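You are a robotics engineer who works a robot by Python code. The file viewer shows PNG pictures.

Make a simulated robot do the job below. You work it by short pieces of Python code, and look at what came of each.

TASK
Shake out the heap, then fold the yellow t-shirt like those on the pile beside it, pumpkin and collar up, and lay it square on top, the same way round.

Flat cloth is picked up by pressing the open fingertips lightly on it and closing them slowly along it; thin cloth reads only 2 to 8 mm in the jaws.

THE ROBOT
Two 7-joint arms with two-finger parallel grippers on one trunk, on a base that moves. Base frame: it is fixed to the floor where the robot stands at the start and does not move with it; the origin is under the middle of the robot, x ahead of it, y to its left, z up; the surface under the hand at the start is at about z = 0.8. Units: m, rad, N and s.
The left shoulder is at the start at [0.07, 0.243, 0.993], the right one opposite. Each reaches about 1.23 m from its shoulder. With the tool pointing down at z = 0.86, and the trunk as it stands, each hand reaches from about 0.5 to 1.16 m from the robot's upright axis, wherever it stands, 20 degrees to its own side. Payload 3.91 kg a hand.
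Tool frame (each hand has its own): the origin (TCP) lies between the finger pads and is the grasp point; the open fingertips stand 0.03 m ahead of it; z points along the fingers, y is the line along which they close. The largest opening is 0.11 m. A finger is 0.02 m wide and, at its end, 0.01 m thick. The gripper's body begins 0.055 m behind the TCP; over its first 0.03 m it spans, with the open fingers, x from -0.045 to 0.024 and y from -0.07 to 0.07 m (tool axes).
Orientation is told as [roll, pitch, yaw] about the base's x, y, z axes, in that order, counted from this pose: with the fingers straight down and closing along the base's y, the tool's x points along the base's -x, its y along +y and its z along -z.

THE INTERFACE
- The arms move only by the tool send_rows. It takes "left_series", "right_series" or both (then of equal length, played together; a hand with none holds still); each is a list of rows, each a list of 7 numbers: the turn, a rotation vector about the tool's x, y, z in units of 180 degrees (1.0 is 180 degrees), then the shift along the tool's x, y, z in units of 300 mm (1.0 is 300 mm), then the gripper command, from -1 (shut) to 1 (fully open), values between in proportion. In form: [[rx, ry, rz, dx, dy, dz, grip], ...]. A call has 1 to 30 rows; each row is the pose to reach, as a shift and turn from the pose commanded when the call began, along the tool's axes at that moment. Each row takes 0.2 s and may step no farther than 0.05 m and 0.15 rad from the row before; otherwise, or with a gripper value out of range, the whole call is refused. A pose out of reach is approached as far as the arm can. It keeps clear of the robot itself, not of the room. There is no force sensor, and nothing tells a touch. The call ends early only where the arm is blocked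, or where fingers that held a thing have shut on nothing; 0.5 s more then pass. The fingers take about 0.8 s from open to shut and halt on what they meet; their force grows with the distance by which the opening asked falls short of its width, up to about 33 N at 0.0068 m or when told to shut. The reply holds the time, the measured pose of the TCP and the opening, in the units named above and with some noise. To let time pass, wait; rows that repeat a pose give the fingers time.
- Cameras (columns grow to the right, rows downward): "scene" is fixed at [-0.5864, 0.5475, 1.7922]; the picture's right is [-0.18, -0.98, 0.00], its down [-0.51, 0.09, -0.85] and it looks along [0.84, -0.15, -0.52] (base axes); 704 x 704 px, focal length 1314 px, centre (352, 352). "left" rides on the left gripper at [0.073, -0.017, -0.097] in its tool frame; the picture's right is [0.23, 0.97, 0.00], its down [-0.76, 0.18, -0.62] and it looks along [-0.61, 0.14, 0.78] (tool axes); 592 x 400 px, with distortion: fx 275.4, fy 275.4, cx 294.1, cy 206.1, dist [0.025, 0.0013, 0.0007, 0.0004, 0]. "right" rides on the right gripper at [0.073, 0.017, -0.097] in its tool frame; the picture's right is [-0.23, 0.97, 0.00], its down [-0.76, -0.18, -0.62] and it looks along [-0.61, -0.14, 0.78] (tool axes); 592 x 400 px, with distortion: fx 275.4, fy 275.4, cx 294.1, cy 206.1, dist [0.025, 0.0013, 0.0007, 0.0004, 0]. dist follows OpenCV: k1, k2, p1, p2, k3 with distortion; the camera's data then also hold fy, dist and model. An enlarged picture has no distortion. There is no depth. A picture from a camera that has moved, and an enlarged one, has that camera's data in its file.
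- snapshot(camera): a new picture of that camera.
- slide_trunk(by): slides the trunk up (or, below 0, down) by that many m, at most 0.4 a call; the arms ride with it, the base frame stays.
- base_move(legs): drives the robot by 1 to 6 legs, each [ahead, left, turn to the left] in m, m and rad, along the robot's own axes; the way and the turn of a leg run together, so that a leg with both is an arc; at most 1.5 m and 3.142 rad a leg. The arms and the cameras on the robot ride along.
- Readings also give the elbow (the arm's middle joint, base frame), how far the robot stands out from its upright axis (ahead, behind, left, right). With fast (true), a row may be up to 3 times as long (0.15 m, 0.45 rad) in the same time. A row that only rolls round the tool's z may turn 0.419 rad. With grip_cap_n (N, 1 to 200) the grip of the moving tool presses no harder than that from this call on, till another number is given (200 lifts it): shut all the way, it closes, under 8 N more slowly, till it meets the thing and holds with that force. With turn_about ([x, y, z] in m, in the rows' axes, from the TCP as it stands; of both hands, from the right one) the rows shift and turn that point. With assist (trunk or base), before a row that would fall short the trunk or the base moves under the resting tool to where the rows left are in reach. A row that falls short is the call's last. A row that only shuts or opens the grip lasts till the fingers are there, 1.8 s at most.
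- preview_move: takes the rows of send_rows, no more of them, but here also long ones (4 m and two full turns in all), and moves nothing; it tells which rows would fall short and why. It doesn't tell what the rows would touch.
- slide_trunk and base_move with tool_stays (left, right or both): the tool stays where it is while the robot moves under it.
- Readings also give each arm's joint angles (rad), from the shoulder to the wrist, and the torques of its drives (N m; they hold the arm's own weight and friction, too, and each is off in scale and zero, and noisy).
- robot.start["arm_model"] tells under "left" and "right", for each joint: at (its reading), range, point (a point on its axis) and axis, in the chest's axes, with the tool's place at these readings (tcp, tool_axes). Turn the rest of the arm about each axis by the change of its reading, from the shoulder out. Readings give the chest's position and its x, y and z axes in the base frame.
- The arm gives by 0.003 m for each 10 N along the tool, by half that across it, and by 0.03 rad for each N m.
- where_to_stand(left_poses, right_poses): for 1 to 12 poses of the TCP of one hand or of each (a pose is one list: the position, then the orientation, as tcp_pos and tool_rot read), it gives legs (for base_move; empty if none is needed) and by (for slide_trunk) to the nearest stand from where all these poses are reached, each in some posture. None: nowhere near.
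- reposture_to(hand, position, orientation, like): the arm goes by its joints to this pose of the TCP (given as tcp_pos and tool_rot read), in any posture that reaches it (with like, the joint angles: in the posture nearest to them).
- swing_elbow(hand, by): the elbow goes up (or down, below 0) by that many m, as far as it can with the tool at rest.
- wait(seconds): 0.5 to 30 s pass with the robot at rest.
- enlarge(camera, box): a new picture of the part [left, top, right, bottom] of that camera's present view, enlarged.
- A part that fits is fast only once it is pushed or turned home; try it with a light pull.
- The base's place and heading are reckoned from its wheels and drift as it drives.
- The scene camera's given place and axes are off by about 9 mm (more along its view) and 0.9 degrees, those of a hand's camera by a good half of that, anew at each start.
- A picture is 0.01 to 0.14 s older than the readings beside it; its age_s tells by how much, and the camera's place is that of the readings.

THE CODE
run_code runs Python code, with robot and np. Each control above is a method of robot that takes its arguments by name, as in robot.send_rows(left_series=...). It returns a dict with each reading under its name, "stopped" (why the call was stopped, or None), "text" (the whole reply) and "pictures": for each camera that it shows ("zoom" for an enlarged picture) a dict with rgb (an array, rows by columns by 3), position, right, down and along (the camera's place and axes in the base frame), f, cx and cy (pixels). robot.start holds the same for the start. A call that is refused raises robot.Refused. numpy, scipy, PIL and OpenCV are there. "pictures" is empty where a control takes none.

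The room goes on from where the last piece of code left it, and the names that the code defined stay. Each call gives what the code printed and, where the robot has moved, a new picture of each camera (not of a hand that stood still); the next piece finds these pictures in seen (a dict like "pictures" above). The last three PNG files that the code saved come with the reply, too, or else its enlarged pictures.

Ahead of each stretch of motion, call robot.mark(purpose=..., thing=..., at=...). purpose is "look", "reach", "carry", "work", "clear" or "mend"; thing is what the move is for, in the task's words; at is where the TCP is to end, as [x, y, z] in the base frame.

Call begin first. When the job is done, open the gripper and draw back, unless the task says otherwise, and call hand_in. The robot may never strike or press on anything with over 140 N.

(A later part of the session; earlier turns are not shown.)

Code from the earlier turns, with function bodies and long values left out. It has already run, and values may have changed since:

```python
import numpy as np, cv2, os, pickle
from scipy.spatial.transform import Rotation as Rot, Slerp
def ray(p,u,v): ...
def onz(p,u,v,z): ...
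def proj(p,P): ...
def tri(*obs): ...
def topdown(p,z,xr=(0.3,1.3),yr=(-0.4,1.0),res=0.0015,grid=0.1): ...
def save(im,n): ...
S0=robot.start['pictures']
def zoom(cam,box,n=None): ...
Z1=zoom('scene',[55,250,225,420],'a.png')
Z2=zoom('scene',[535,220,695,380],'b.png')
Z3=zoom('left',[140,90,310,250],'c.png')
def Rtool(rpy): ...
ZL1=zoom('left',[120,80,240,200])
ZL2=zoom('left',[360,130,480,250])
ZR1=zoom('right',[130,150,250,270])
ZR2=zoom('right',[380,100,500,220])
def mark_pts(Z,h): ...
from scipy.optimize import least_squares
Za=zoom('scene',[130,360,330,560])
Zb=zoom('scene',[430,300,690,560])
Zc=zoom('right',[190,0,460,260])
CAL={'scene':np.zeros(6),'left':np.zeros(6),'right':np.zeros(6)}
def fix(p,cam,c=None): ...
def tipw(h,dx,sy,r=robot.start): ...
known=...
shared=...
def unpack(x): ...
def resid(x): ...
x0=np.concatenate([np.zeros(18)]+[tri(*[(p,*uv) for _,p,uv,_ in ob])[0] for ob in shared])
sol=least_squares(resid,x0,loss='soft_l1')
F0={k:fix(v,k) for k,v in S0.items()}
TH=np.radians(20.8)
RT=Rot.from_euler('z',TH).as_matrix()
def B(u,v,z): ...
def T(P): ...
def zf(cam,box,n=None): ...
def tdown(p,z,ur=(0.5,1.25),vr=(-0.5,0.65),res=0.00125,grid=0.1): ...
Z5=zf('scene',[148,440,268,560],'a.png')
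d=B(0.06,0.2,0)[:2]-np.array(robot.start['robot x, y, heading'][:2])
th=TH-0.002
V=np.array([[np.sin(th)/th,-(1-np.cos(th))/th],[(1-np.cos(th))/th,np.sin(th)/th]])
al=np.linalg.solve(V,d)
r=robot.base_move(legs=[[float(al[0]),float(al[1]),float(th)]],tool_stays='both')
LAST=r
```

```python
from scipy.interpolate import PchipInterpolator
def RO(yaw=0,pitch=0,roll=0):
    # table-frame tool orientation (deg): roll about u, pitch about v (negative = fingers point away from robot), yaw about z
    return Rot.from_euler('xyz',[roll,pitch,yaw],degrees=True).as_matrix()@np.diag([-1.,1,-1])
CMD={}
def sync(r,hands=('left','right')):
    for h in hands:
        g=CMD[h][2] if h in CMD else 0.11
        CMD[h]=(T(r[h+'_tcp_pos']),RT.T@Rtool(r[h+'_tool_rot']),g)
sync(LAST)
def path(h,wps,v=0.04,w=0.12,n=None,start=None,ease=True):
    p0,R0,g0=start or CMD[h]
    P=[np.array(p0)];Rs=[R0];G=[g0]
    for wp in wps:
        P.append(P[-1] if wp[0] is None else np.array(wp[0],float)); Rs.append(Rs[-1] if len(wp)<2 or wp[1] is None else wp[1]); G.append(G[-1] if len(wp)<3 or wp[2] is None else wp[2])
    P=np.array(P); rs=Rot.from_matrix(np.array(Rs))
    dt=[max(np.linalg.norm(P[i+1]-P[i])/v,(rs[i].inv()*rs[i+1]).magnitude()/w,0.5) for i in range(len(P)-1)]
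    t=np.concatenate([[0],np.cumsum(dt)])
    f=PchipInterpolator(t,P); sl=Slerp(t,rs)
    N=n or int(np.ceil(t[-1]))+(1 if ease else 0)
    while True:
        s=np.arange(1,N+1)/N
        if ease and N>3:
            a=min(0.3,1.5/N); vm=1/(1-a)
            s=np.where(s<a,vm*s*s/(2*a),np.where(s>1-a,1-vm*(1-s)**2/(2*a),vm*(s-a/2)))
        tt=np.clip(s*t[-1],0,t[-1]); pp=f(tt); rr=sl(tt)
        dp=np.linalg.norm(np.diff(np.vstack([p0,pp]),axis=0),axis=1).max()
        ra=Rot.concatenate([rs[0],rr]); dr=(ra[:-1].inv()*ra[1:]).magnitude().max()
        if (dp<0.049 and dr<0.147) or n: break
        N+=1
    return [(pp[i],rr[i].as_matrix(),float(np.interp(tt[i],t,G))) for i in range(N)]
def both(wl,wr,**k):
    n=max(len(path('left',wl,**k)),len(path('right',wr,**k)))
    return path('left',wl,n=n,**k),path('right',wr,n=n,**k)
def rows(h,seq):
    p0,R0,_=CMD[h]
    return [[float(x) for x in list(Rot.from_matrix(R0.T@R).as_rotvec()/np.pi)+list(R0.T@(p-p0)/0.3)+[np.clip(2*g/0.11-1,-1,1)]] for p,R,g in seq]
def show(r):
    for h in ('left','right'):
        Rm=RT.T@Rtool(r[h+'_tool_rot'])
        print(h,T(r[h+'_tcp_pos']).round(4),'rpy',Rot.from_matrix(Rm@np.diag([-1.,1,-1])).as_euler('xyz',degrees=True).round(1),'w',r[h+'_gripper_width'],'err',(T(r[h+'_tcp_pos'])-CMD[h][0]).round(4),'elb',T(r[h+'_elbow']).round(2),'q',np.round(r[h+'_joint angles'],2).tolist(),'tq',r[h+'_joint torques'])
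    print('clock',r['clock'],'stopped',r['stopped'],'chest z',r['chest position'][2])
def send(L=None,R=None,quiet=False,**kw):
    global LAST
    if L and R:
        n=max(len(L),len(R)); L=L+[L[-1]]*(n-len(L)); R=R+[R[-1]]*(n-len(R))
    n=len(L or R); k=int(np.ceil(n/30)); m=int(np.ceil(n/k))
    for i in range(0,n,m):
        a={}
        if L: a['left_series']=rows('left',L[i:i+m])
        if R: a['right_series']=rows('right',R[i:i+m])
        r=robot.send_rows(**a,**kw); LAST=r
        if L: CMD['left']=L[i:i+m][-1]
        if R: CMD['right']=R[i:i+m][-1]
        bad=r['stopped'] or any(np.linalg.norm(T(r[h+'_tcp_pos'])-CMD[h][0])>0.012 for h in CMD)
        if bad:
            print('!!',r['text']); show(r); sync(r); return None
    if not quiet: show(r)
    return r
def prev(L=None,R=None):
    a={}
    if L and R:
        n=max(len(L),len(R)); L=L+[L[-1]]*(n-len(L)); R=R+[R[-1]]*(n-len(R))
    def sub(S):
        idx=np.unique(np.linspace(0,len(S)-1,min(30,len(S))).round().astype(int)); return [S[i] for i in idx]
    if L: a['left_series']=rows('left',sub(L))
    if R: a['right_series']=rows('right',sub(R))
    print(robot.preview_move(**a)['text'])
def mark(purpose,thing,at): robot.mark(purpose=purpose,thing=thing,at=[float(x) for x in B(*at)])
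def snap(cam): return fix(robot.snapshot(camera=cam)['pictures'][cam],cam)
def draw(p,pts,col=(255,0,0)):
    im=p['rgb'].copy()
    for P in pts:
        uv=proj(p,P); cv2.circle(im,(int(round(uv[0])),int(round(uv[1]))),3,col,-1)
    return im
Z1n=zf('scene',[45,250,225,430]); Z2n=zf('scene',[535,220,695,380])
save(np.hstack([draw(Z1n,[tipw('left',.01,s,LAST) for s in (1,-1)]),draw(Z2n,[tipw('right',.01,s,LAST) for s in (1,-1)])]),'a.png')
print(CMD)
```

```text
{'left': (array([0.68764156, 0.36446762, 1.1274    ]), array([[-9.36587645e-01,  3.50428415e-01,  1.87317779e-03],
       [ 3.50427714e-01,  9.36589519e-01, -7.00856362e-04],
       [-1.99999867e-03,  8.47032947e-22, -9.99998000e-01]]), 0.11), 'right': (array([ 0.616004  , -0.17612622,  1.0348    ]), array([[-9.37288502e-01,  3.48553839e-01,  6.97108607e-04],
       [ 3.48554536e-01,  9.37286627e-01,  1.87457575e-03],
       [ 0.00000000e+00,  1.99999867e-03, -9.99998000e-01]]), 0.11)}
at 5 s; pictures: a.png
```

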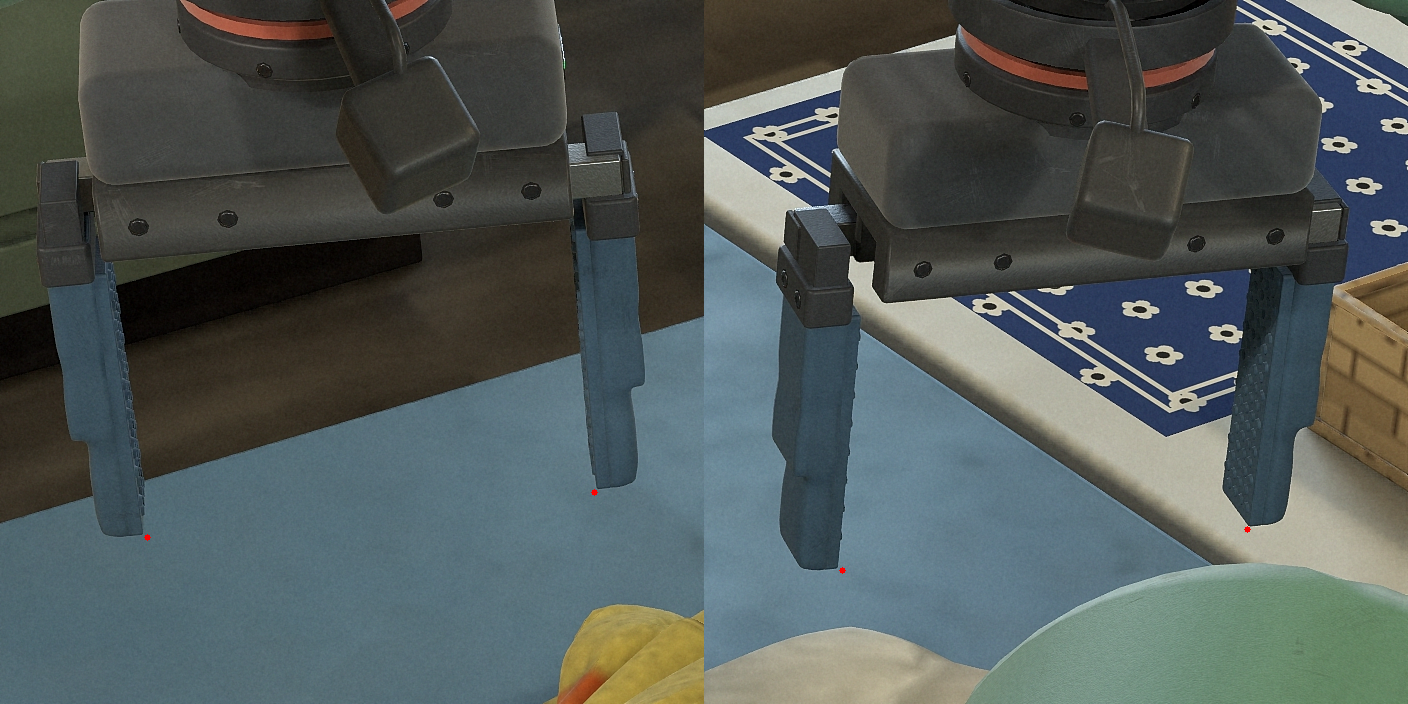

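```python
PL0=snap('left'); PL0z=zf('left',[150,60,330,182])
mark('reach','sleeve of the yellow t-shirt',(0.775,0.262,0.93))
r=send(L=path('left',[((0.772,0.262,0.925),RO(0),0.09)]))
PL1=snap('left')
save(np.hstack([tdown(PL1,0.805,(0.65,0.95),(0.1,0.4),0.0005,0.05),tdown(Z5,0.805,(0.65,0.95),(0.1,0.4),0.0005,0.05)]),'a.png')
```

```text
left [0.7704 0.2628 0.9258] rpy [ 0.   0.  -0.1] w 0.091 err [-0.0016  0.0008  0.0008] elb [0.56 0.72 1.19] q [-1.12, 2.55, 1.26, 1.89, 1.9, -1.41, 1.21] tq [45.08, 4.02, 19.78, -7.51, -0.2, -0.46, 0.14]
right [ 0.6157 -0.1763  1.0349] rpy [  0.1   0.  -20.4] w 0.11 err [-0.0003 -0.0002  0.0001] elb [ 0.31 -0.55  1.07] q [1.93, 1.27, -1.45, 2.18, 1.93, -1.88, 1.33] tq [17.34, -17.42, 16.5, -6.28, -0.09, 0.08, -0.41]
clock 7.8 stopped None chest z 0.9921
at 8 s; pictures: scene, left, a.png
```

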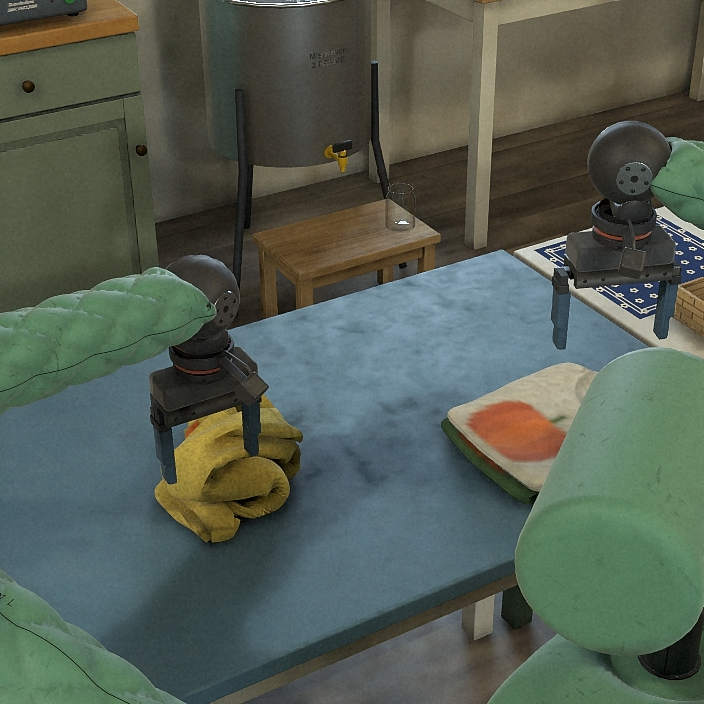

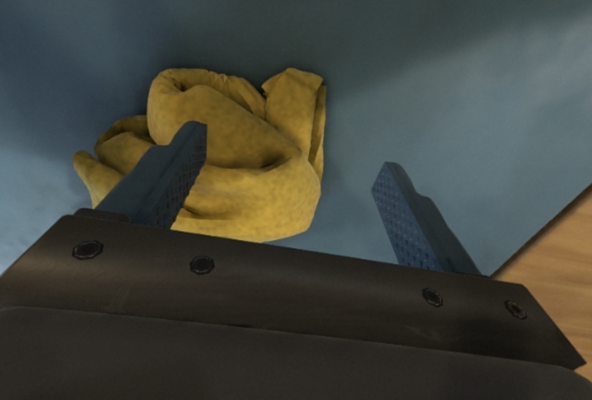

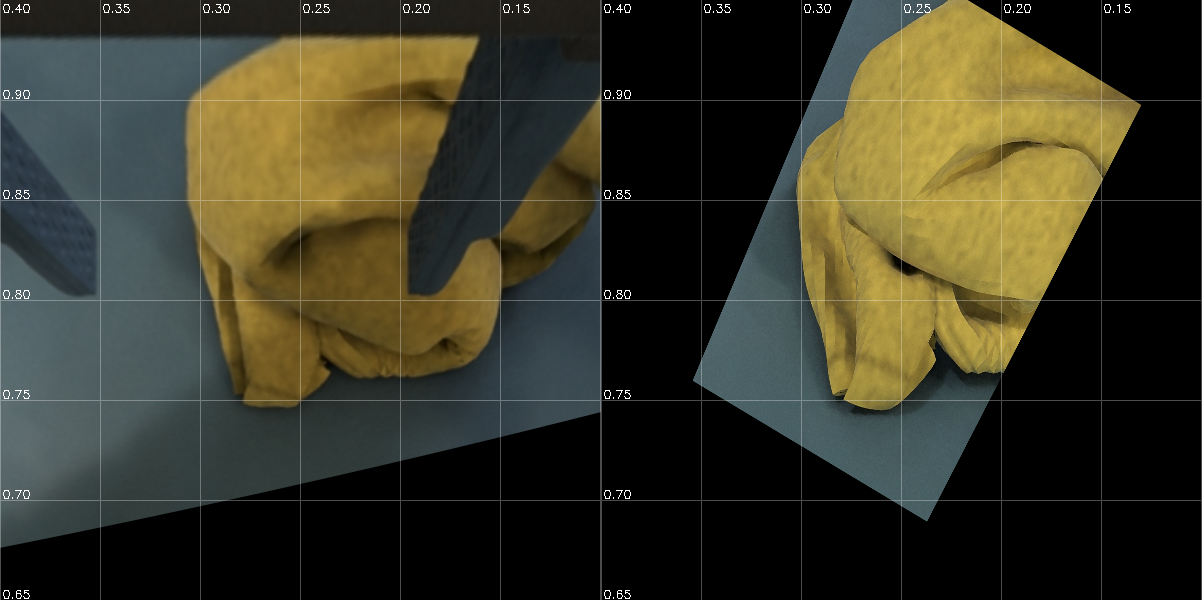

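```python
AM=robot.start['arm_model']
def chest(r=None):
    r=r or LAST
    return T(r['chest position']), RT.T@np.array(r['chest axes']).T
def fk(h,q,ch=None,pts=False):
    m=AM[h]; R=np.eye(3); t=np.zeros(3); J=[]
    for i in range(7):
        p=np.array(m['point'][i]); a=np.array(m['axis'][i]); a=a/np.linalg.norm(a)
        J.append(R@p+t)
        Ri=Rot.from_rotvec(a*(q[i]-m['at'][i])).as_matrix()
        t=t+R@(p-Ri@p); R=R@Ri
    c,Rc=ch or chest()
    pos=c+Rc@(R@np.array(m['tcp'])+t); Rt=Rc@R@np.array(m['tool_axes']).T
    if pts: return pos,Rt,np.array([c+Rc@j for j in J])
    return pos,Rt
def ik(h,pos,R,q0,ch=None,wq=0.002):
    rg=np.array(AM[h]['range']); q0=np.clip(q0,rg[:,0]+0.031,rg[:,1]-0.031)
    def f(q):
        p,Rt=fk(h,q,ch); return np.concatenate([p-pos,0.3*Rot.from_matrix(R.T@Rt).as_rotvec(),wq*(q-q0)])
    s=least_squares(f,q0,bounds=(rg[:,0]+0.03,rg[:,1]-0.03)); return s.x,np.linalg.norm(s.fun[:6])
for h in ('left','right'): print(fk(h,LAST[h+'_joint angles'],pts=True))
qL=np.array(LAST['left_joint angles'])
q_alt=np.array([qL[0]+np.pi,np.pi-qL[1],qL[2]-np.pi,*qL[3:]])
q,e=ik('left',CMD['left'][0],CMD['left'][1],q_alt); print(q.round(2),e,fk('left',q,pts=True)[2][3])
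for tgt in [(0.77,0.26,0.83),(0.85,0.3,1.35),(0.62,0.45,0.83),(1.05,0.45,0.83),(0.62,0.15,0.83),(1.0,0.1,0.83),(0.8,-0.25,0.87),(0.62,-0.25,0.87),(0.71,-0.08,0.87)]:
    o=[]
    for q0 in (qL,q):
        qq,e=ik('left',np.array(tgt),RO(0),q0); o.append((qq.round(2).tolist(),round(e,3),fk('left',qq,pts=True)[2][3].round(2).tolist()))
    print(tgt,*o,sep='\n   ')
prev(L=path('left',[((0.765,0.262,0.83),RO(0),0.09)]))
```

```text
(array([0.76408527, 0.2597907 , 0.93115214]), array([[-9.99960619e-01,  8.27219957e-04,  6.58824766e-03],
       [ 8.75062880e-04,  9.99987187e-01,  2.65625055e-03],
       [-6.54828184e-03,  2.60592275e-03, -1.00001726e+00]]), array([[0.13058655, 0.35145206, 0.99361928],
       [0.1303354 , 0.43814803, 0.9941202 ],
       [0.25135573, 0.52855535, 1.05309442],
       [0.55671316, 0.71033492, 1.18887026],
       [0.64537031, 0.57310588, 1.17550174],
       [0.7628616 , 0.25927908, 1.12107398],
       [0.76323684, 0.25944969, 1.06606763]]))
(array([ 0.60788983, -0.17987247,  1.038342  ]), array([[-0.9375317 ,  0.34787078,  0.00875702],
       [ 0.34783402,  0.93749786,  0.00489358],
       [-0.00647068,  0.00764206, -1.00000293]]), array([[ 0.13144666,  0.03976626,  0.99183354],
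       [ 0.13168524, -0.0468298 ,  0.99134302],
       [ 0.1772398 , -0.20170752,  1.00747909],
       [ 0.31489181, -0.55213328,  1.06157542],
       [ 0.42614923, -0.44879178,  1.12352003],
       [ 0.60627302, -0.18081267,  1.22836124],
       [ 0.6066732 , -0.18055876,  1.17335602]]))
[ 2.01  0.59 -1.88  1.87  1.9  -1.41  1.2 ] 3.9589064627297214e-07 [0.5592535  0.70974659 1.18410468]
(0.77, 0.26, 0.83)
   ([-1.12, 2.54, 1.08, 1.95, 1.84, -1.19, 1.21], np.float64(0.027), [0.55, 0.72, 1.18])
   ([1.92, 0.58, -1.95, 1.9, 1.79, -1.31, 1.24], np.float64(0.0), [0.58, 0.71, 1.14])
(0.85, 0.3, 1.35)
   ([-0.91, 2.54, 1.57, 1.43, 2.08, -1.84, 0.93], np.float64(0.088), [0.5, 0.71, 1.28])
   ([2.29, 0.4, -1.7, 1.15, 2.14, -1.97, 0.82], np.float64(0.0), [0.52, 0.61, 1.33])
(0.62, 0.45, 0.83)
   ([-1.12, 2.09, 1.12, 2.31, 1.7, -1.38, 1.19], np.float64(0.0), [0.4, 0.89, 1.11])
   ([2.01, 1.06, -2.01, 2.31, 1.69, -1.39, 1.19], np.float64(0.0), [0.4, 0.89, 1.11])
(1.05, 0.45, 0.83)
   ([-1.12, 2.54, 0.89, 1.38, 2.02, -1.13, 0.58], np.float64(0.073), [0.56, 0.72, 1.17])
   ([1.78, 0.52, -1.93, 1.12, 1.85, -1.42, 0.55], np.float64(0.0), [0.61, 0.68, 1.08])
(0.62, 0.15, 0.83)
   ([-1.12, 2.54, 1.19, 2.24, 1.79, -1.12, 1.53], np.float64(0.081), [0.55, 0.72, 1.18])
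   ([1.95, 0.42, -1.9, 2.13, 1.78, -1.25, 1.62], np.float64(0.0), [0.61, 0.63, 1.17])
(1.0, 0.1, 0.83)
   ([-1.12, 2.54, 1.09, 1.76, 1.87, -0.93, 1.03], np.float64(0.242), [0.55, 0.72, 1.18])
   ([1.77, 0.11, -1.89, 1.07, 1.89, -1.41, 0.9], np.float64(0.0), [0.66, 0.46, 1.09])
(0.8, -0.25, 0.87)
   ([-1.12, 2.54, 1.28, 2.09, 1.82, -0.77, 1.42], np.float64(0.443), [0.55, 0.72, 1.19])
   ([1.83, -0.37, -1.82, 0.93, 1.97, -1.45, 1.25], np.float64(0.0), [0.61, 0.21, 1.11])
(0.62, -0.25, 0.87)
   ([-1.12, 2.54, 1.34, 2.26, 1.82, -0.79, 1.6], np.float64(0.417), [0.55, 0.72, 1.19])
   ([1.93, -0.31, -1.78, 1.39, 1.98, -1.33, 1.61], np.float64(0.0), [0.61, 0.24, 1.16])
(0.71, -0.08, 0.87)
   ([-1.12, 2.54, 1.28, 2.14, 1.83, -0.93, 1.46], np.float64(0.278), [0.55, 0.72, 1.19])
   ([1.92, 0.0, -1.82, 1.59, 1.93, -1.32, 1.5], np.float64(0.0), [0.64, 0.4, 1.17])
left hand would fall short: row 3, 4 (row 3: joint 1, 2 at its end (1 is at the shoulder); short by 0.023 m and 0.0 rad; another posture of the arm reaches the last pose; with assist the robot looks for a place from which the rows are in reach)
at 8 s; pictures: scene
```

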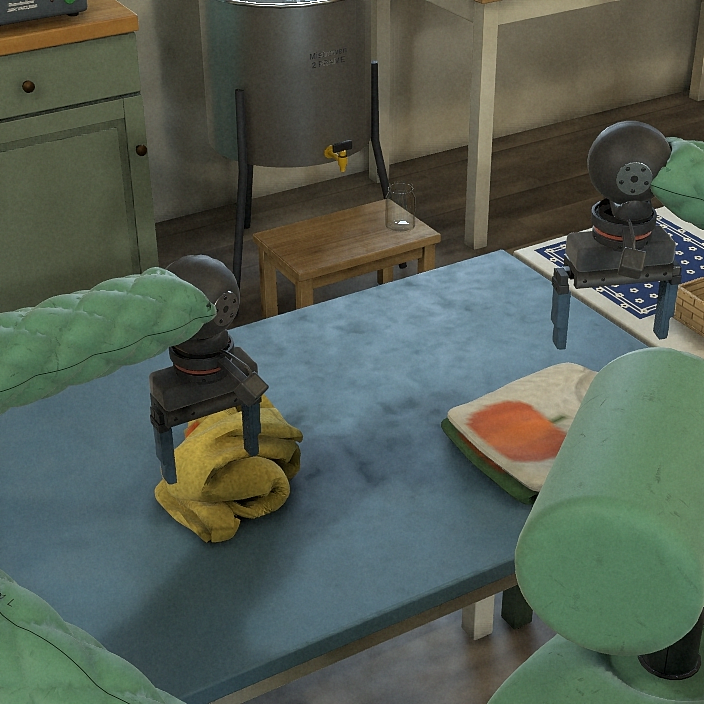

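```python
def jl(h,qa,qb,n=21):
    P=np.array([fk(h,qa+(qb-qa)*s)[0] for s in np.linspace(0,1,n)])
    a,b=P[0],P[-1]; d=b-a; L2=max(d@d,1e-9); s=np.clip((P-a)@d/L2,0,1)
    return np.linalg.norm(P-(a+s[:,None]*d),axis=1).max(), P[:,2].min()-min(a[2],b[2]), P
qgoal,_=ik('left',np.array([0.77,0.262,0.95]),RO(0),q)
print(qgoal.round(2))
dv,sk,P=jl('left',qL,qgoal); print(dv,sk); print(P[::2].round(2))
for mid in [(0.68,0.45,1.0),(0.62,0.55,1.0),(0.58,0.62,1.0),(0.55,0.68,1.0),(0.5,0.55,1.0),(0.5,0.65,1.0)]:
    qm,e=ik('left',np.array(mid),RO(0),qL); dv,sk,P=jl('left',qm,qgoal); print(mid,qm.round(2),round(e,3),round(dv,3),round(sk,3),P[:,1].max().round(2),P[:,2].min().round(2))
print(robot.where_to_stand(left_poses=[[*map(float,B(0.765,0.262,0.83)),0,0,float(TH)]])['text'])
```

```text
[ 2.03  0.59 -1.87  1.87  1.93 -1.43  1.19]
0.5676658278342078 -0.07647641783469739
[[0.76 0.26 0.93]
 [0.79 0.46 1.  ]
 [0.76 0.64 1.04]
 [0.7  0.77 1.03]
 [0.67 0.82 0.97]
 [0.68 0.8  0.9 ]
 [0.72 0.7  0.86]
 [0.77 0.57 0.86]
 [0.79 0.43 0.89]
 [0.78 0.32 0.92]
 [0.77 0.26 0.95]]
(0.68, 0.45, 1.0) [-0.98  2.15  1.28  2.1   1.95 -1.59  1.06] 0.0 0.293 -0.077 0.74 0.87
(0.62, 0.55, 1.0) [-0.95  1.91  1.3   2.2   1.92 -1.7   0.96] 0.0 0.172 -0.077 0.71 0.87
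(0.58, 0.62, 1.0) [-0.95  1.74  1.34  2.24  1.9  -1.8   0.86] 0.0 0.136 -0.078 0.71 0.87
(0.55, 0.68, 1.0) [-0.96  1.61  1.39  2.24  1.87 -1.88  0.75] 0.0 0.133 -0.082 0.73 0.87
(0.5, 0.55, 1.0) [-0.91  1.76  1.39  2.43  2.01 -1.77  1.08] 0.0 0.136 -0.048 0.64 0.9
(0.5, 0.65, 1.0) [ 0.34  2.08 -0.12  2.35  2.09 -1.41  0.62] 0.0 0.111 -0.048 0.67 0.9
legs: []
by: 0.0
at 8 s; pictures: scene
```

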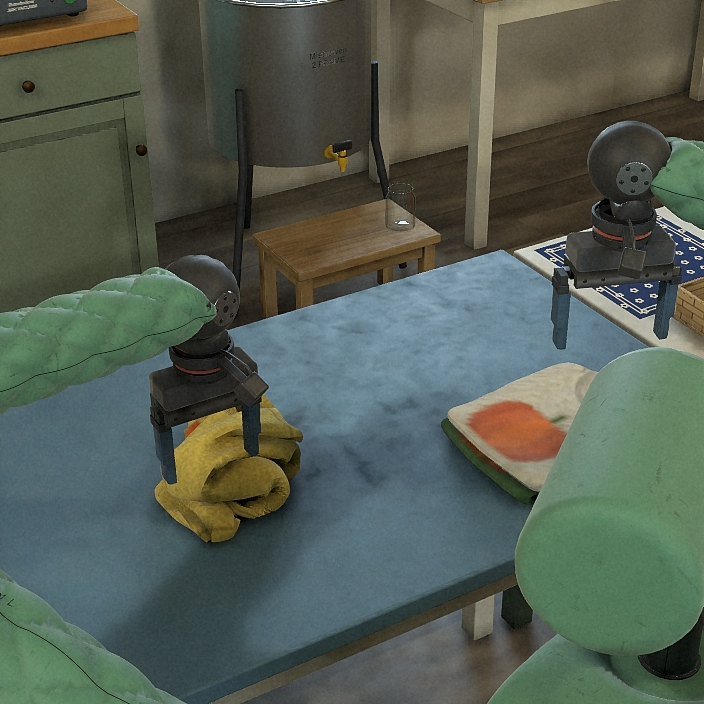

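```python
def repost(h,pos,R,like):
    global LAST
    rpy=Rot.from_matrix(RT@R@np.diag([-1.,1,-1])).as_euler('xyz')
    r=robot.reposture_to(hand=h,position=[float(x) for x in B(*pos)],orientation=[float(x) for x in rpy],like=[float(x) for x in like]); LAST=r
    CMD[h]=(np.array(pos,float),R,CMD[h][2]); show(r); return r
tg=(0.765,0.262,0.98)
qgoal,_=ik('left',np.array(tg),RO(0),q)
mark('reach','sleeve of the yellow t-shirt',tg)
try:
    r=repost('left',tg,RO(0),qgoal); print(r['text'])
except robot.Refused as e: print('refused',e)
```

```text
refused it found no way there; nothing moved
at 8 s; pictures: scene
```

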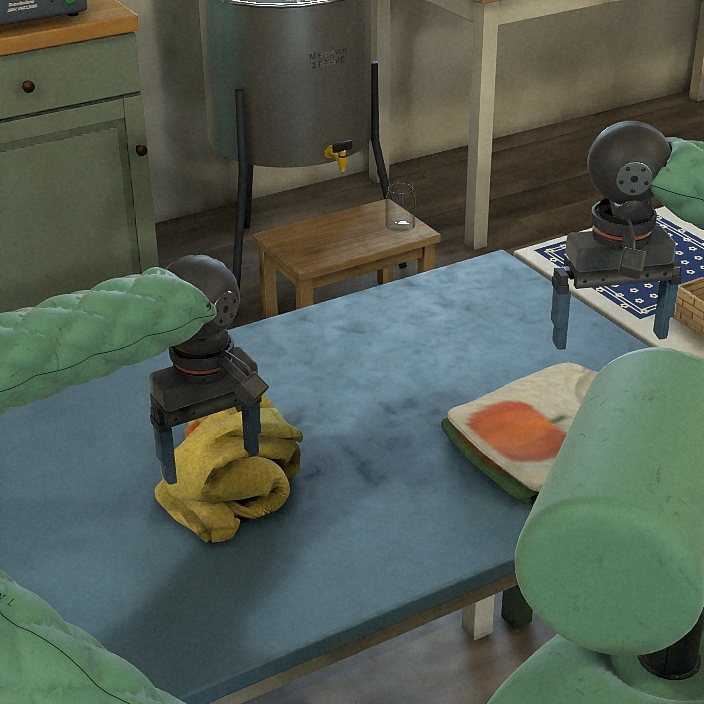

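```python
mid=(0.52,0.62,1.06)
seq=path('left',[(mid,RO(0),0.085)])
prev(L=seq)
mark('mend','left arm posture, to reach the yellow t-shirt',mid)
r=send(L=seq)
qm=np.array(LAST['left_joint angles'])
for z in (0.9,0.93,0.96,1.0):
    qg,_=ik('left',np.array([0.765,0.262,z]),RO(0),q); dv,sk,P=jl('left',qm,qg); print(z,round(dv,3),round(sk,3))
print(P[::2].round(2))
```

```text
every row is in reach
left [0.5183 0.6215 1.0612] rpy [-0.   0.1 -0.2] w 0.085 err [-0.0017  0.0015  0.0012] elb [0.2  0.97 1.08] q [-0.57, 1.72, 1.14, 2.3, 2.06, -1.89, 0.92] tq [16.11, 28.19, 15.75, -8.56, -0.32, -0.3, 0.3]
right [ 0.6159 -0.1748  1.0354] rpy [  0.    0.  -20.4] w 0.11 err [-0.0001  0.0013  0.0006] elb [ 0.31 -0.55  1.07] q [1.93, 1.27, -1.46, 2.17, 1.93, -1.87, 1.33] tq [18.74, -16.01, 17.0, -5.99, -0.1, 0.1, -0.41]
clock 11.4 stopped None chest z 0.992
0.9 0.138 -0.003
0.93 0.136 -0.01
0.96 0.135 -0.027
1.0 0.135 -0.051
[[0.51 0.62 1.07]
 [0.52 0.66 1.05]
 [0.53 0.68 1.02]
 [0.57 0.67 0.98]
 [0.61 0.63 0.96]
 [0.65 0.57 0.95]
 [0.69 0.49 0.95]
 [0.71 0.4  0.97]
 [0.73 0.32 0.98]
 [0.74 0.27 0.98]
 [0.76 0.26 1.  ]]
at 11 s; pictures: scene, left
```

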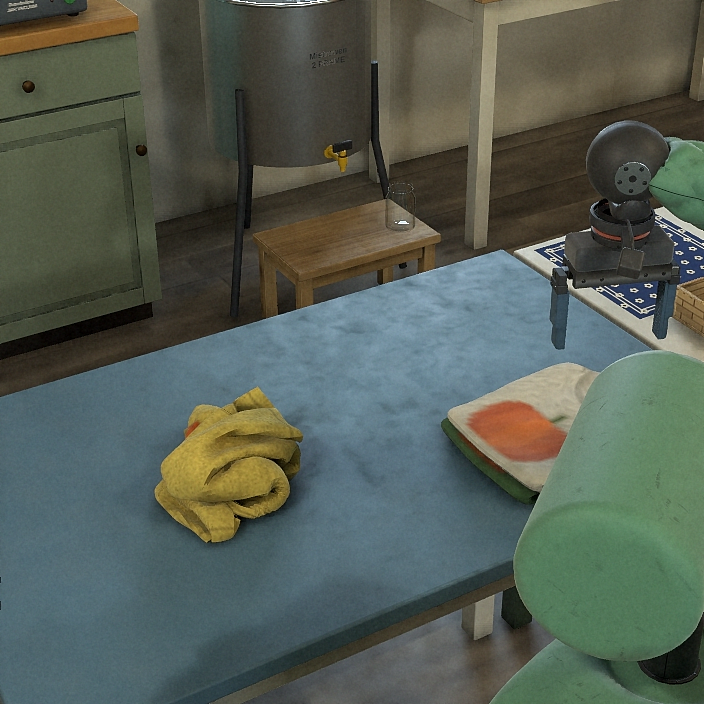

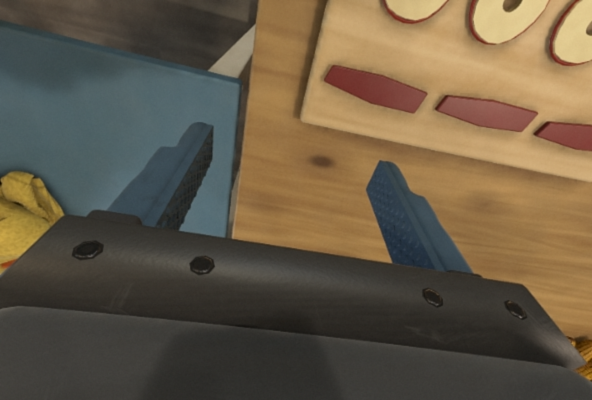

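```python
PL2=snap('left')
for z in (0.76,0.78,0.8,0.82,0.85,0.88):
    print(z,[T(onz(F0['left'],*uv,z))[:2].round(3).tolist() for uv in ((459,0),(428,165))],[T(onz(PL2,*uv,z))[:2].round(3).tolist() for uv in ((257,0),(232,235))], 'knot',T(onz(PL2,321,161,z))[:2].round(3),T(onz(F0['left'],570,197,z))[:2].round(3),'tbl corner',T(onz(PL2,239,84,z))[:2].round(3), 'tbl edge',T(onz(F0['left'],449,0,z))[:2].round(3),T(onz(PL2,229,225,z))[:2].round(3))
```

```text
0.76 [[0.669, 0.585], [0.922, 0.588]] [[0.472, 0.567], [0.859, 0.569]] knot [0.657 0.697] [1.04  0.883] tbl corner [0.568 0.555] tbl edge [0.667 0.572] [0.833 0.561]
0.78 [[0.666, 0.576], [0.909, 0.578]] [[0.471, 0.568], [0.838, 0.571]] knot [0.647 0.693] [1.022 0.861] tbl corner [0.562 0.557] tbl edge [0.665 0.564] [0.814 0.564]
0.8 [[0.664, 0.567], [0.896, 0.569]] [[0.47, 0.57], [0.818, 0.573]] knot [0.636 0.688] [1.004 0.839] tbl corner [0.556 0.56 ] tbl edge [0.663 0.555] [0.794 0.566]
0.82 [[0.662, 0.558], [0.883, 0.56]] [[0.469, 0.572], [0.797, 0.575]] knot [0.626 0.683] [0.986 0.817] tbl corner [0.55  0.562] tbl edge [0.661 0.546] [0.775 0.568]
0.85 [[0.659, 0.544], [0.863, 0.546]] [[0.467, 0.575], [0.766, 0.577]] knot [0.61  0.676] [0.959 0.784] tbl corner [0.541 0.566] tbl edge [0.658 0.533] [0.746 0.571]
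0.88 [[0.656, 0.53], [0.844, 0.532]] [[0.465, 0.578], [0.736, 0.58]] knot [0.594 0.669] [0.932 0.751] tbl corner [0.532 0.57 ] tbl edge [0.655 0.52 ] [0.717 0.574]
at 11 s; pictures: none, as the robot has not moved
```

```python
tg=(0.763,0.265,0.94)
qgoal,_=ik('left',np.array(tg),RO(0),q)
mark('reach','sleeve of the yellow t-shirt',tg)
try:
    r=repost('left',tg,RO(0),qgoal)
    PL3=snap('left'); Z7=zf('left',[230,40,360,128],'a.png')
except robot.Refused as e: print('refused',e)
```

```text
left [0.6355 0.5744 1.0611] rpy [-39.5 -11.4  -2.1] w 0.085 err [-0.1275  0.3094  0.1211] elb [0.29 0.96 0.92] q [0.96, 1.26, -0.38, 2.1, 2.11, -1.55, 0.78] tq [23.84, 19.86, 17.11, -4.23, 0.07, 0.29, 0.18]
right [ 0.6158 -0.1743  1.0354] rpy [  0.    0.  -20.3] w 0.11 err [-0.0002  0.0018  0.0006] elb [ 0.32 -0.54  1.06] q [1.93, 1.27, -1.45, 2.17, 1.93, -1.88, 1.33] tq [18.19, -17.4, 15.91, -6.41, 0.11, 0.28, -0.33]
clock 18.5 stopped stopped (left hand): the arm was blocked; the commanded pose is now the measured one chest z 0.9892
at 18 s; pictures: scene, left, a.png
```

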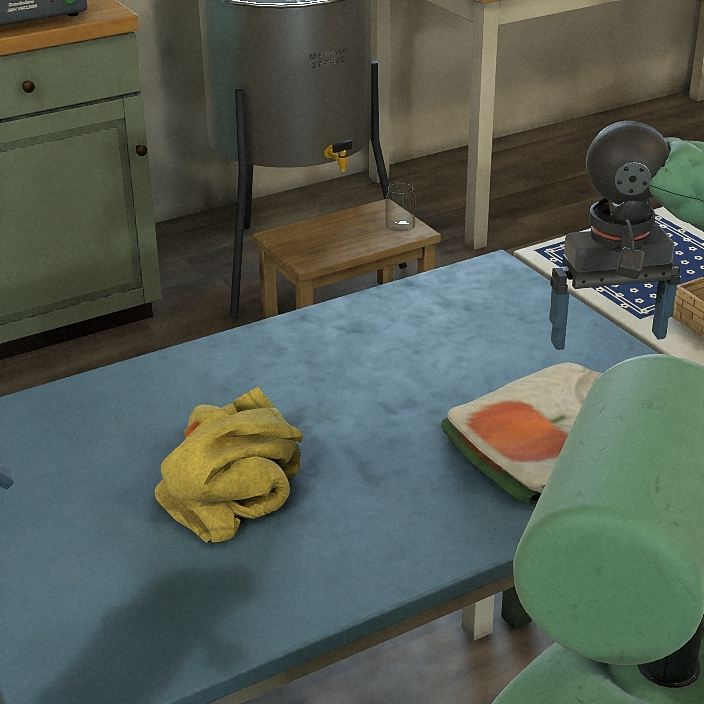

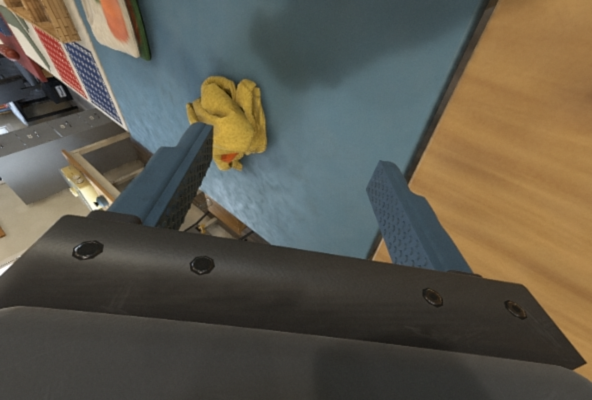

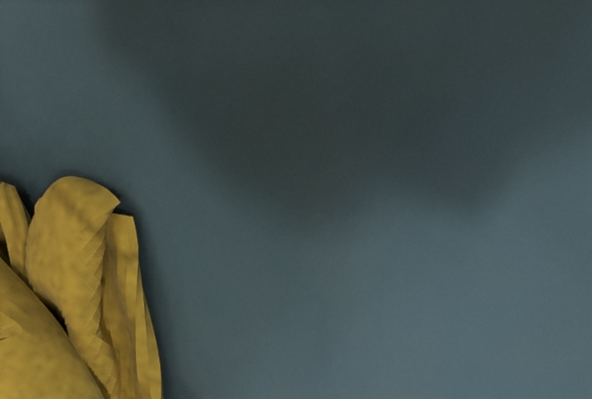

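```python
print(LAST['text'])
sync(LAST,('left',))
print(fk('left',LAST['left_joint angles'],pts=True)[2].round(3))
mark('mend','left elbow, clear of the side counter',CMD['left'][0])
r=robot.swing_elbow(hand='left',by=0.2); LAST=r; show(r); print(r['text'])
```

```text
clock: 18.5
left_tcp_pos: [0.3901, 0.7626, 1.0611]
left_tool_rot: [-0.689, -0.199, 0.326]
left_gripper_width: 0.085
left_joint angles: [0.963, 1.265, -0.377, 2.105, 2.11, -1.553, 0.785]
left_joint torques: [23.84, 19.86, 17.11, -4.23, 0.07, 0.29, 0.18]
left_elbow: [-0.069, 0.997, 0.918]
right_tcp_pos: [0.6376, 0.0557, 1.0354]
right_tool_rot: [0.0, 0.0, 0.009]
right_gripper_width: 0.11
right_joint angles: [1.929, 1.267, -1.449, 2.175, 1.93, -1.88, 1.33]
right_joint torques: [18.19, -17.4, 15.91, -6.41, 0.11, 0.28, -0.33]
right_elbow: [0.489, -0.397, 1.063]
trunk travel left (down, up): [-0.435, 0.505]
robot x, y, heading: [-0.0147, 0.2159, 0.367]
stands out: [0.62, 0.27, 0.85, 0.83]
chest position: [-0.01, 0.2114, 0.9892]
chest axes: [[0.9331, 0.3595, -0.0063], [-0.3595, 0.9331, 0.0001], [0.0059, 0.0021, 1.0]]
stopped (left hand): the arm was blocked; the commanded pose is now the measured one
[[0.128 0.354 0.991]
 [0.128 0.44  0.991]
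 [0.167 0.595 0.964]
 [0.289 0.953 0.921]
 [0.405 0.889 1.017]
 [0.603 0.692 1.211]
 [0.61  0.657 1.169]]
left [0.6353 0.5748 1.0612] rpy [-39.6 -11.5  -2.1] w 0.085 err [-0.0002  0.0004  0.0001] elb [0.2  0.97 1.1 ] q [2.8, 1.37, -2.46, 2.1, 2.38, -1.21, 0.51] tq [18.98, -33.08, 19.13, -6.95, 0.04, 0.09, 0.31]
right [ 0.6158 -0.1739  1.035 ] rpy [  0.    0.  -20.3] w 0.11 err [-0.0002  0.0022  0.0002] elb [ 0.31 -0.55  1.06] q [1.94, 1.27, -1.47, 2.17, 1.93, -1.87, 1.33] tq [18.93, -18.0, 16.99, -6.72, 0.23, -0.04, -0.17]
clock 23.9 stopped None chest z 0.9888
clock: 23.9
left_tcp_pos: [0.3898, 0.7629, 1.0612]
left_tool_rot: [-0.691, -0.201, 0.326]
left_gripper_width: 0.085
left_joint angles: [2.803, 1.367, -2.457, 2.105, 2.384, -1.21, 0.508]
left_joint torques: [18.98, -33.08, 19.13, -6.95, 0.04, 0.09, 0.31]
left_elbow: [-0.16, 0.976, 1.105]
right_tcp_pos: [0.6374, 0.0561, 1.035]
right_tool_rot: [0.0, 0.0, 0.009]
right_gripper_width: 0.11
right_joint angles: [1.943, 1.267, -1.466, 2.173, 1.93, -1.874, 1.328]
right_joint torques: [18.93, -18.0, 16.99, -6.72, 0.23, -0.04, -0.17]
right_elbow: [0.488, -0.398, 1.065]
trunk travel left (down, up): [-0.435, 0.505]
robot x, y, heading: [-0.0147, 0.2159, 0.367]
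stands out: [0.62, 0.27, 0.86, 0.83]
chest position: [-0.0107, 0.2115, 0.9888]
chest axes: [[0.9331, 0.3596, -0.0058], [-0.3596, 0.9331, -0.0001], [0.0053, 0.0022, 1.0]]
at 24 s; pictures: scene
```

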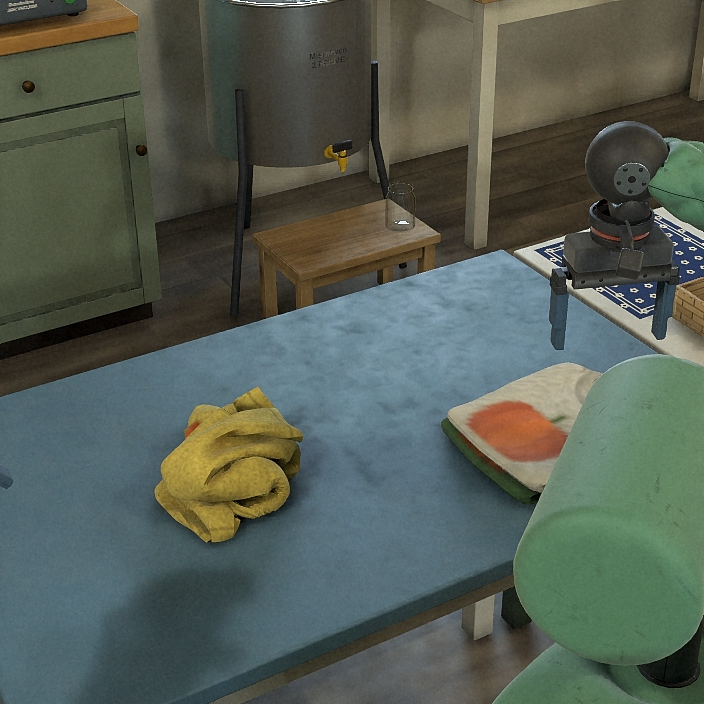

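```python
sync(LAST)
tg=(0.60,0.55,1.08)
seq=path('left',[(tg,RO(75),0.085)])
qq=np.array(LAST['left_joint angles'])
for p_,R_,g_ in seq[::3]+seq[-1:]:
    qq,e=ik('left',p_,R_,qq); print(qq.round(2),round(e,3),fk('left',qq,pts=True)[2][3].round(2))
prev(L=seq)
```

```text
[ 2.8   1.36 -2.47  2.1   2.37 -1.2   0.53] 0.0 [0.2  0.96 1.11]
[ 2.88  1.31 -2.52  2.14  2.25 -1.22  0.93] 0.0 [0.19 0.96 1.14]
[ 2.92  1.24 -2.54  2.17  2.16 -1.28  1.32] 0.0 [0.2  0.94 1.18]
[ 2.92  1.14 -2.54  2.18  2.14 -1.36  1.67] 0.0 [0.21 0.92 1.22]
[ 2.9   1.05 -2.54  2.16  2.17 -1.46  1.98] 0.0 [0.22 0.9  1.27]
[ 2.89  1.01 -2.53  2.15  2.19 -1.51  2.11] 0.0 [0.23 0.89 1.28]
every row is in reach
at 24 s; pictures: scene
```

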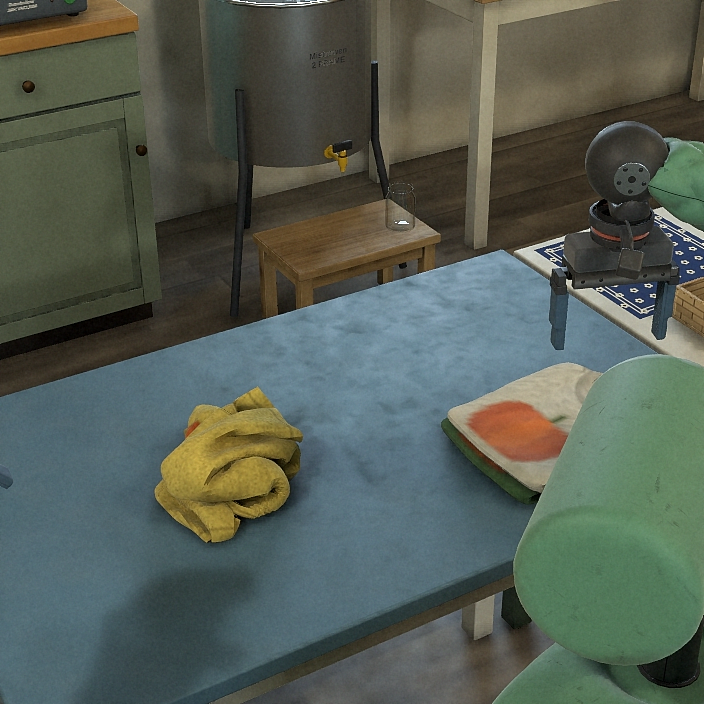

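```python
tg=(0.60,0.57,1.08)
seq=path('left',[(tg,RO(85,-12),0.085)])
prev(L=seq)
mark('look','side counter, after the elbow bump',tg)
r=send(L=seq)
PL4=snap('left')
save(np.hstack([tdown(PL2,0.82,(0.0,0.9),(0.5,1.3),0.0015),tdown(PL4,0.82,(0.0,0.9),(0.5,1.3),0.0015)]),'a.png')
```

```text
every row is in reach
left [0.6001 0.5695 1.0801] rpy [  0.3 -12.1  85. ] w 0.085 err [ 0.0001 -0.0005  0.0001] elb [0.28 0.92 1.21] q [2.61, 1.12, -2.15, 2.18, 1.98, -1.82, 2.42] tq [22.91, -23.95, 17.08, -10.44, -0.47, -0.42, 0.19]
right [ 0.616  -0.1743  1.0349] rpy [  0.    0.  -20.3] w 0.11 err [ 0.0002 -0.0004 -0.0001] elb [ 0.31 -0.55  1.06] q [1.94, 1.27, -1.46, 2.17, 1.93, -1.88, 1.33] tq [18.13, -16.96, 15.97, -6.3, -0.16, 0.11, -0.33]
clock 27.6 stopped None chest z 0.9885
at 28 s; pictures: scene, left, a.png
```

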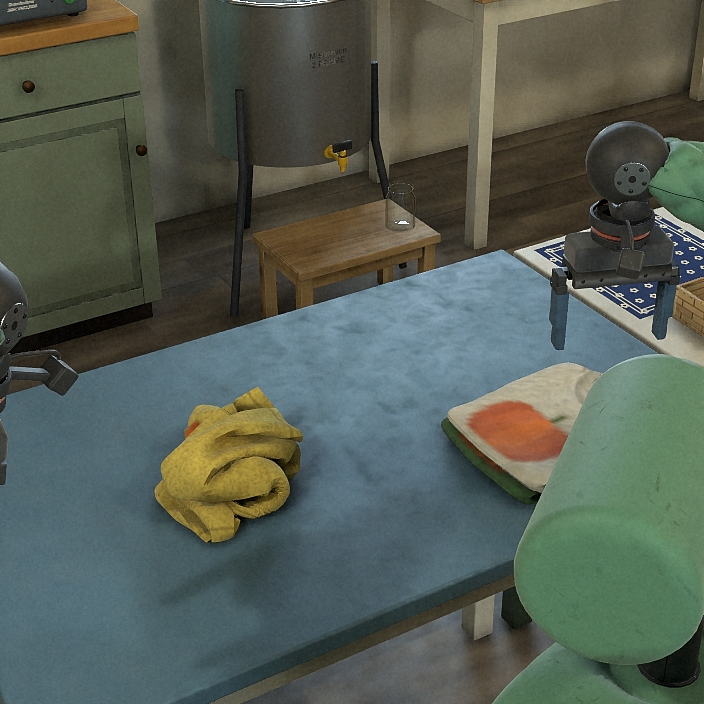

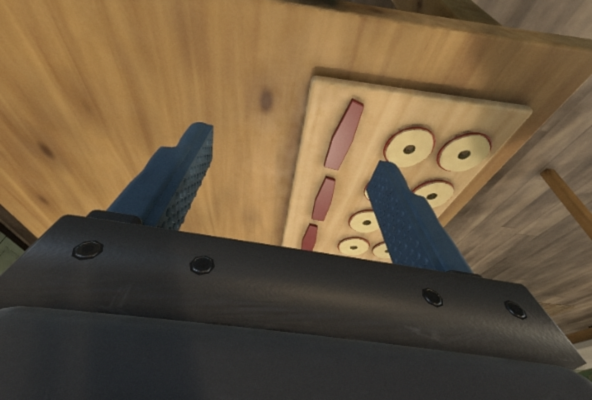

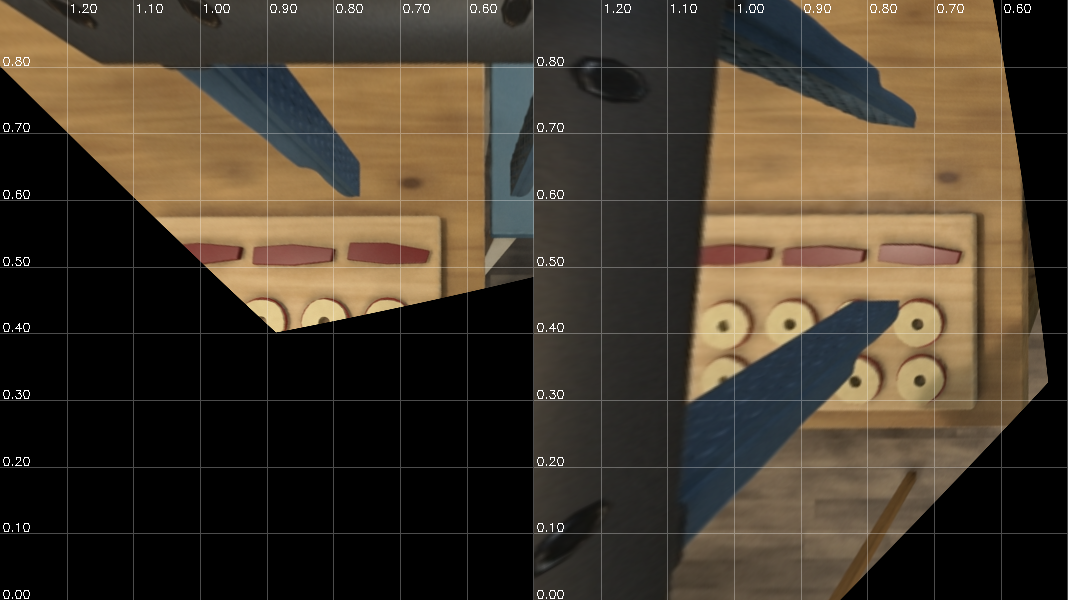

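```python
tg=(0.765,0.268,0.835)
seq=path('left',[((0.74,0.29,0.96),RO(10),0.075),((0.762,0.268,0.89),RO(0),0.072),(tg,RO(0),0.072)])
prev(L=seq)
mark('reach','sleeve of the yellow t-shirt',tg)
r=send(L=seq)
PL5=snap('left')
```

```text
every row is in reach
left [0.7658 0.2684 0.834 ] rpy [0.1 0.2 0.2] w 0.0731 err [ 0.0008  0.0004 -0.001 ] elb [0.57 0.71 1.16] q [1.97, 0.58, -1.98, 1.93, 1.82, -1.29, 1.24] tq [45.12, -3.05, 19.96, -6.52, -0.25, -0.38, 0.12]
right [ 0.6161 -0.1751  1.0345] rpy [  0.1   0.  -20.3] w 0.11 err [ 0.0003 -0.0012 -0.0005] elb [ 0.31 -0.55  1.06] q [1.95, 1.27, -1.46, 2.18, 1.93, -1.88, 1.33] tq [17.2, -18.58, 16.52, -5.91, -0.03, 0.18, -0.31]
clock 31.9 stopped None chest z 0.9886
at 32 s; pictures: scene, left
```

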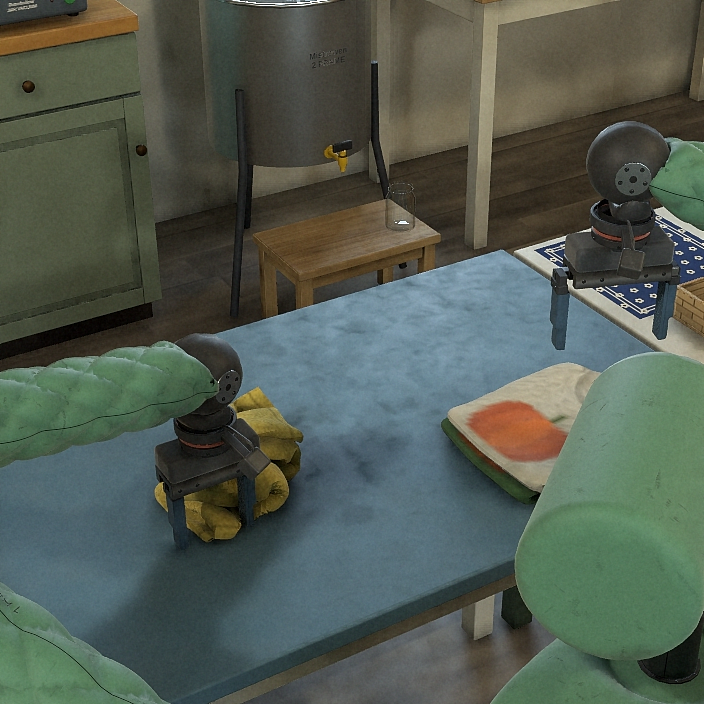

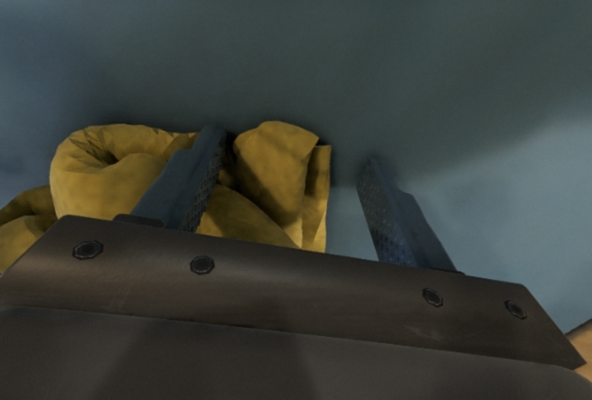

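```python
for z in (0.828,0.824,0.820):
    p=np.array([0.766,0.268,z]); r=send(L=[(p,RO(0),0.072)],quiet=True)
    e=T(r['left_tcp_pos'])[2]-z
    print(z,round(e,4),r['left_joint torques'],r['chest position'][2])
    if e>0.001 or r['left_joint torques'][0]<38: break
Z8=zf('scene',[150,470,270,590],'a.png')
```

```text
0.828 0.0037 [39.28, -3.86, 15.6, -5.69, -0.5, -0.64, 0.31] 0.9889
at 33 s; pictures: scene, a.png
```

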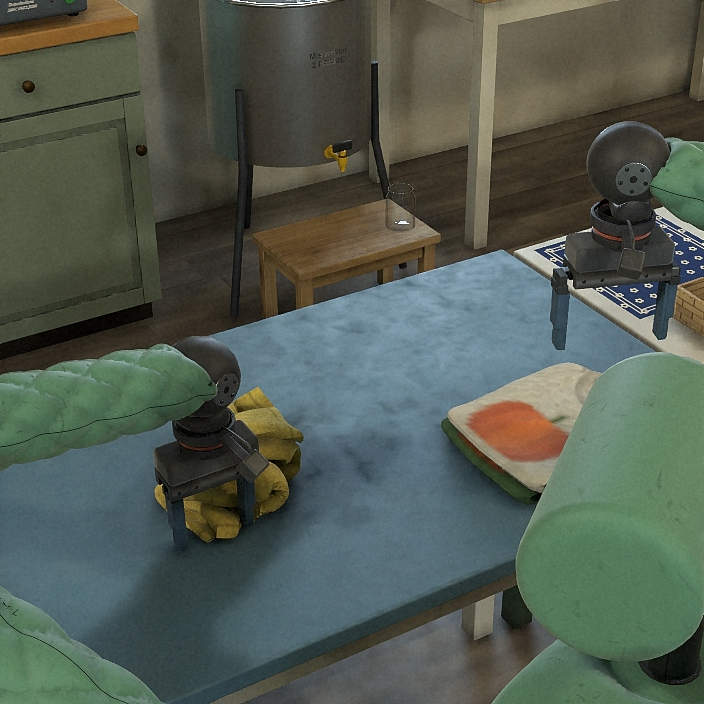

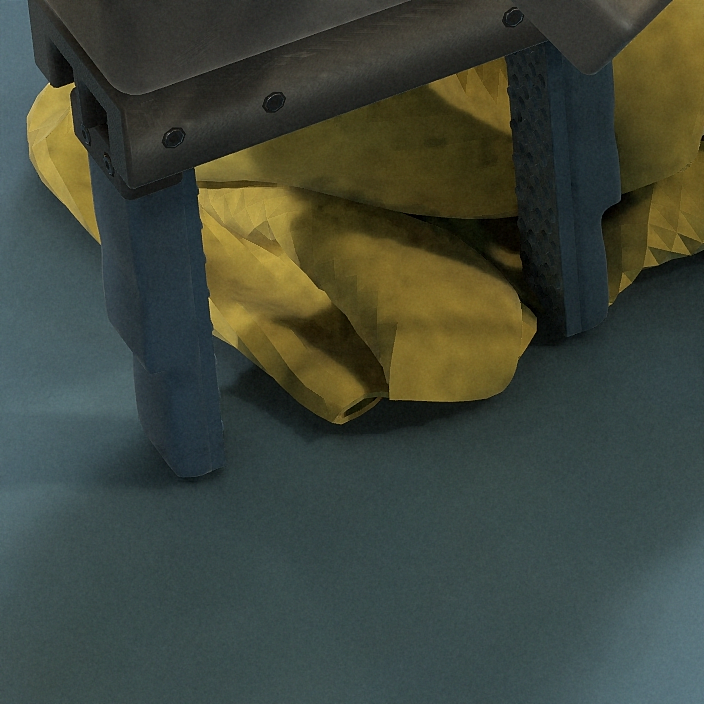

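```python
ZT=0.801
p=np.array([0.766,0.268,0.8315])
mark('reach','sleeve of the yellow t-shirt',p)
r=send(L=[(p,RO(0),g) for g in (0.062,0.05,0.038,0.026,0.014,0.0,0.0,0.0)])
print(r['left_gripper_width'])
top=(0.82,0.27,1.41)
seq=path('left',[((0.78,0.265,0.98),RO(0),0.0),(top,RO(0,-35),0.0)])
prev(L=seq)
if r['left_gripper_width']>0.002:
    mark('work','yellow t-shirt, lifted to shake it out',top)
    r=send(L=seq)
```

```text
left [0.7666 0.2682 0.8323] rpy [-0.1  0.  -0. ] w 0.007 err [0.0006 0.0002 0.0008] elb [0.57 0.72 1.16] q [1.96, 0.58, -1.98, 1.93, 1.82, -1.29, 1.24] tq [43.66, -3.38, 18.05, -6.41, -0.24, -0.3, 0.18]
right [ 0.6161 -0.1751  1.0345] rpy [  0.1   0.  -20.3] w 0.11 err [ 0.0003 -0.0012 -0.0005] elb [ 0.31 -0.55  1.06] q [1.95, 1.27, -1.46, 2.18, 1.93, -1.88, 1.33] tq [17.41, -16.77, 16.95, -6.46, -0.16, 0.27, -0.23]
clock 40.3 stopped None chest z 0.9886
0.007
every row is in reach
left [0.8206 0.2696 1.4089] rpy [  0.  -34.8  -0. ] w 0.007 err [ 0.0006 -0.0004 -0.0011] elb [0.44 0.66 1.38] q [2.47, 0.47, -1.73, 1.44, 1.83, -1.57, 0.95] tq [38.14, -4.29, 16.34, -12.49, -0.85, 0.08, 0.28]
right [ 0.6161 -0.1751  1.0345] rpy [  0.1   0.  -20.3] w 0.11 err [ 0.0003 -0.0012 -0.0005] elb [ 0.32 -0.54  1.07] q [1.94, 1.27, -1.46, 2.18, 1.93, -1.88, 1.33] tq [17.52, -18.99, 16.52, -6.25, 0.04, 0.21, -0.3]
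clock 44.5 stopped None chest z 0.9896
at 45 s; pictures: scene, left
```

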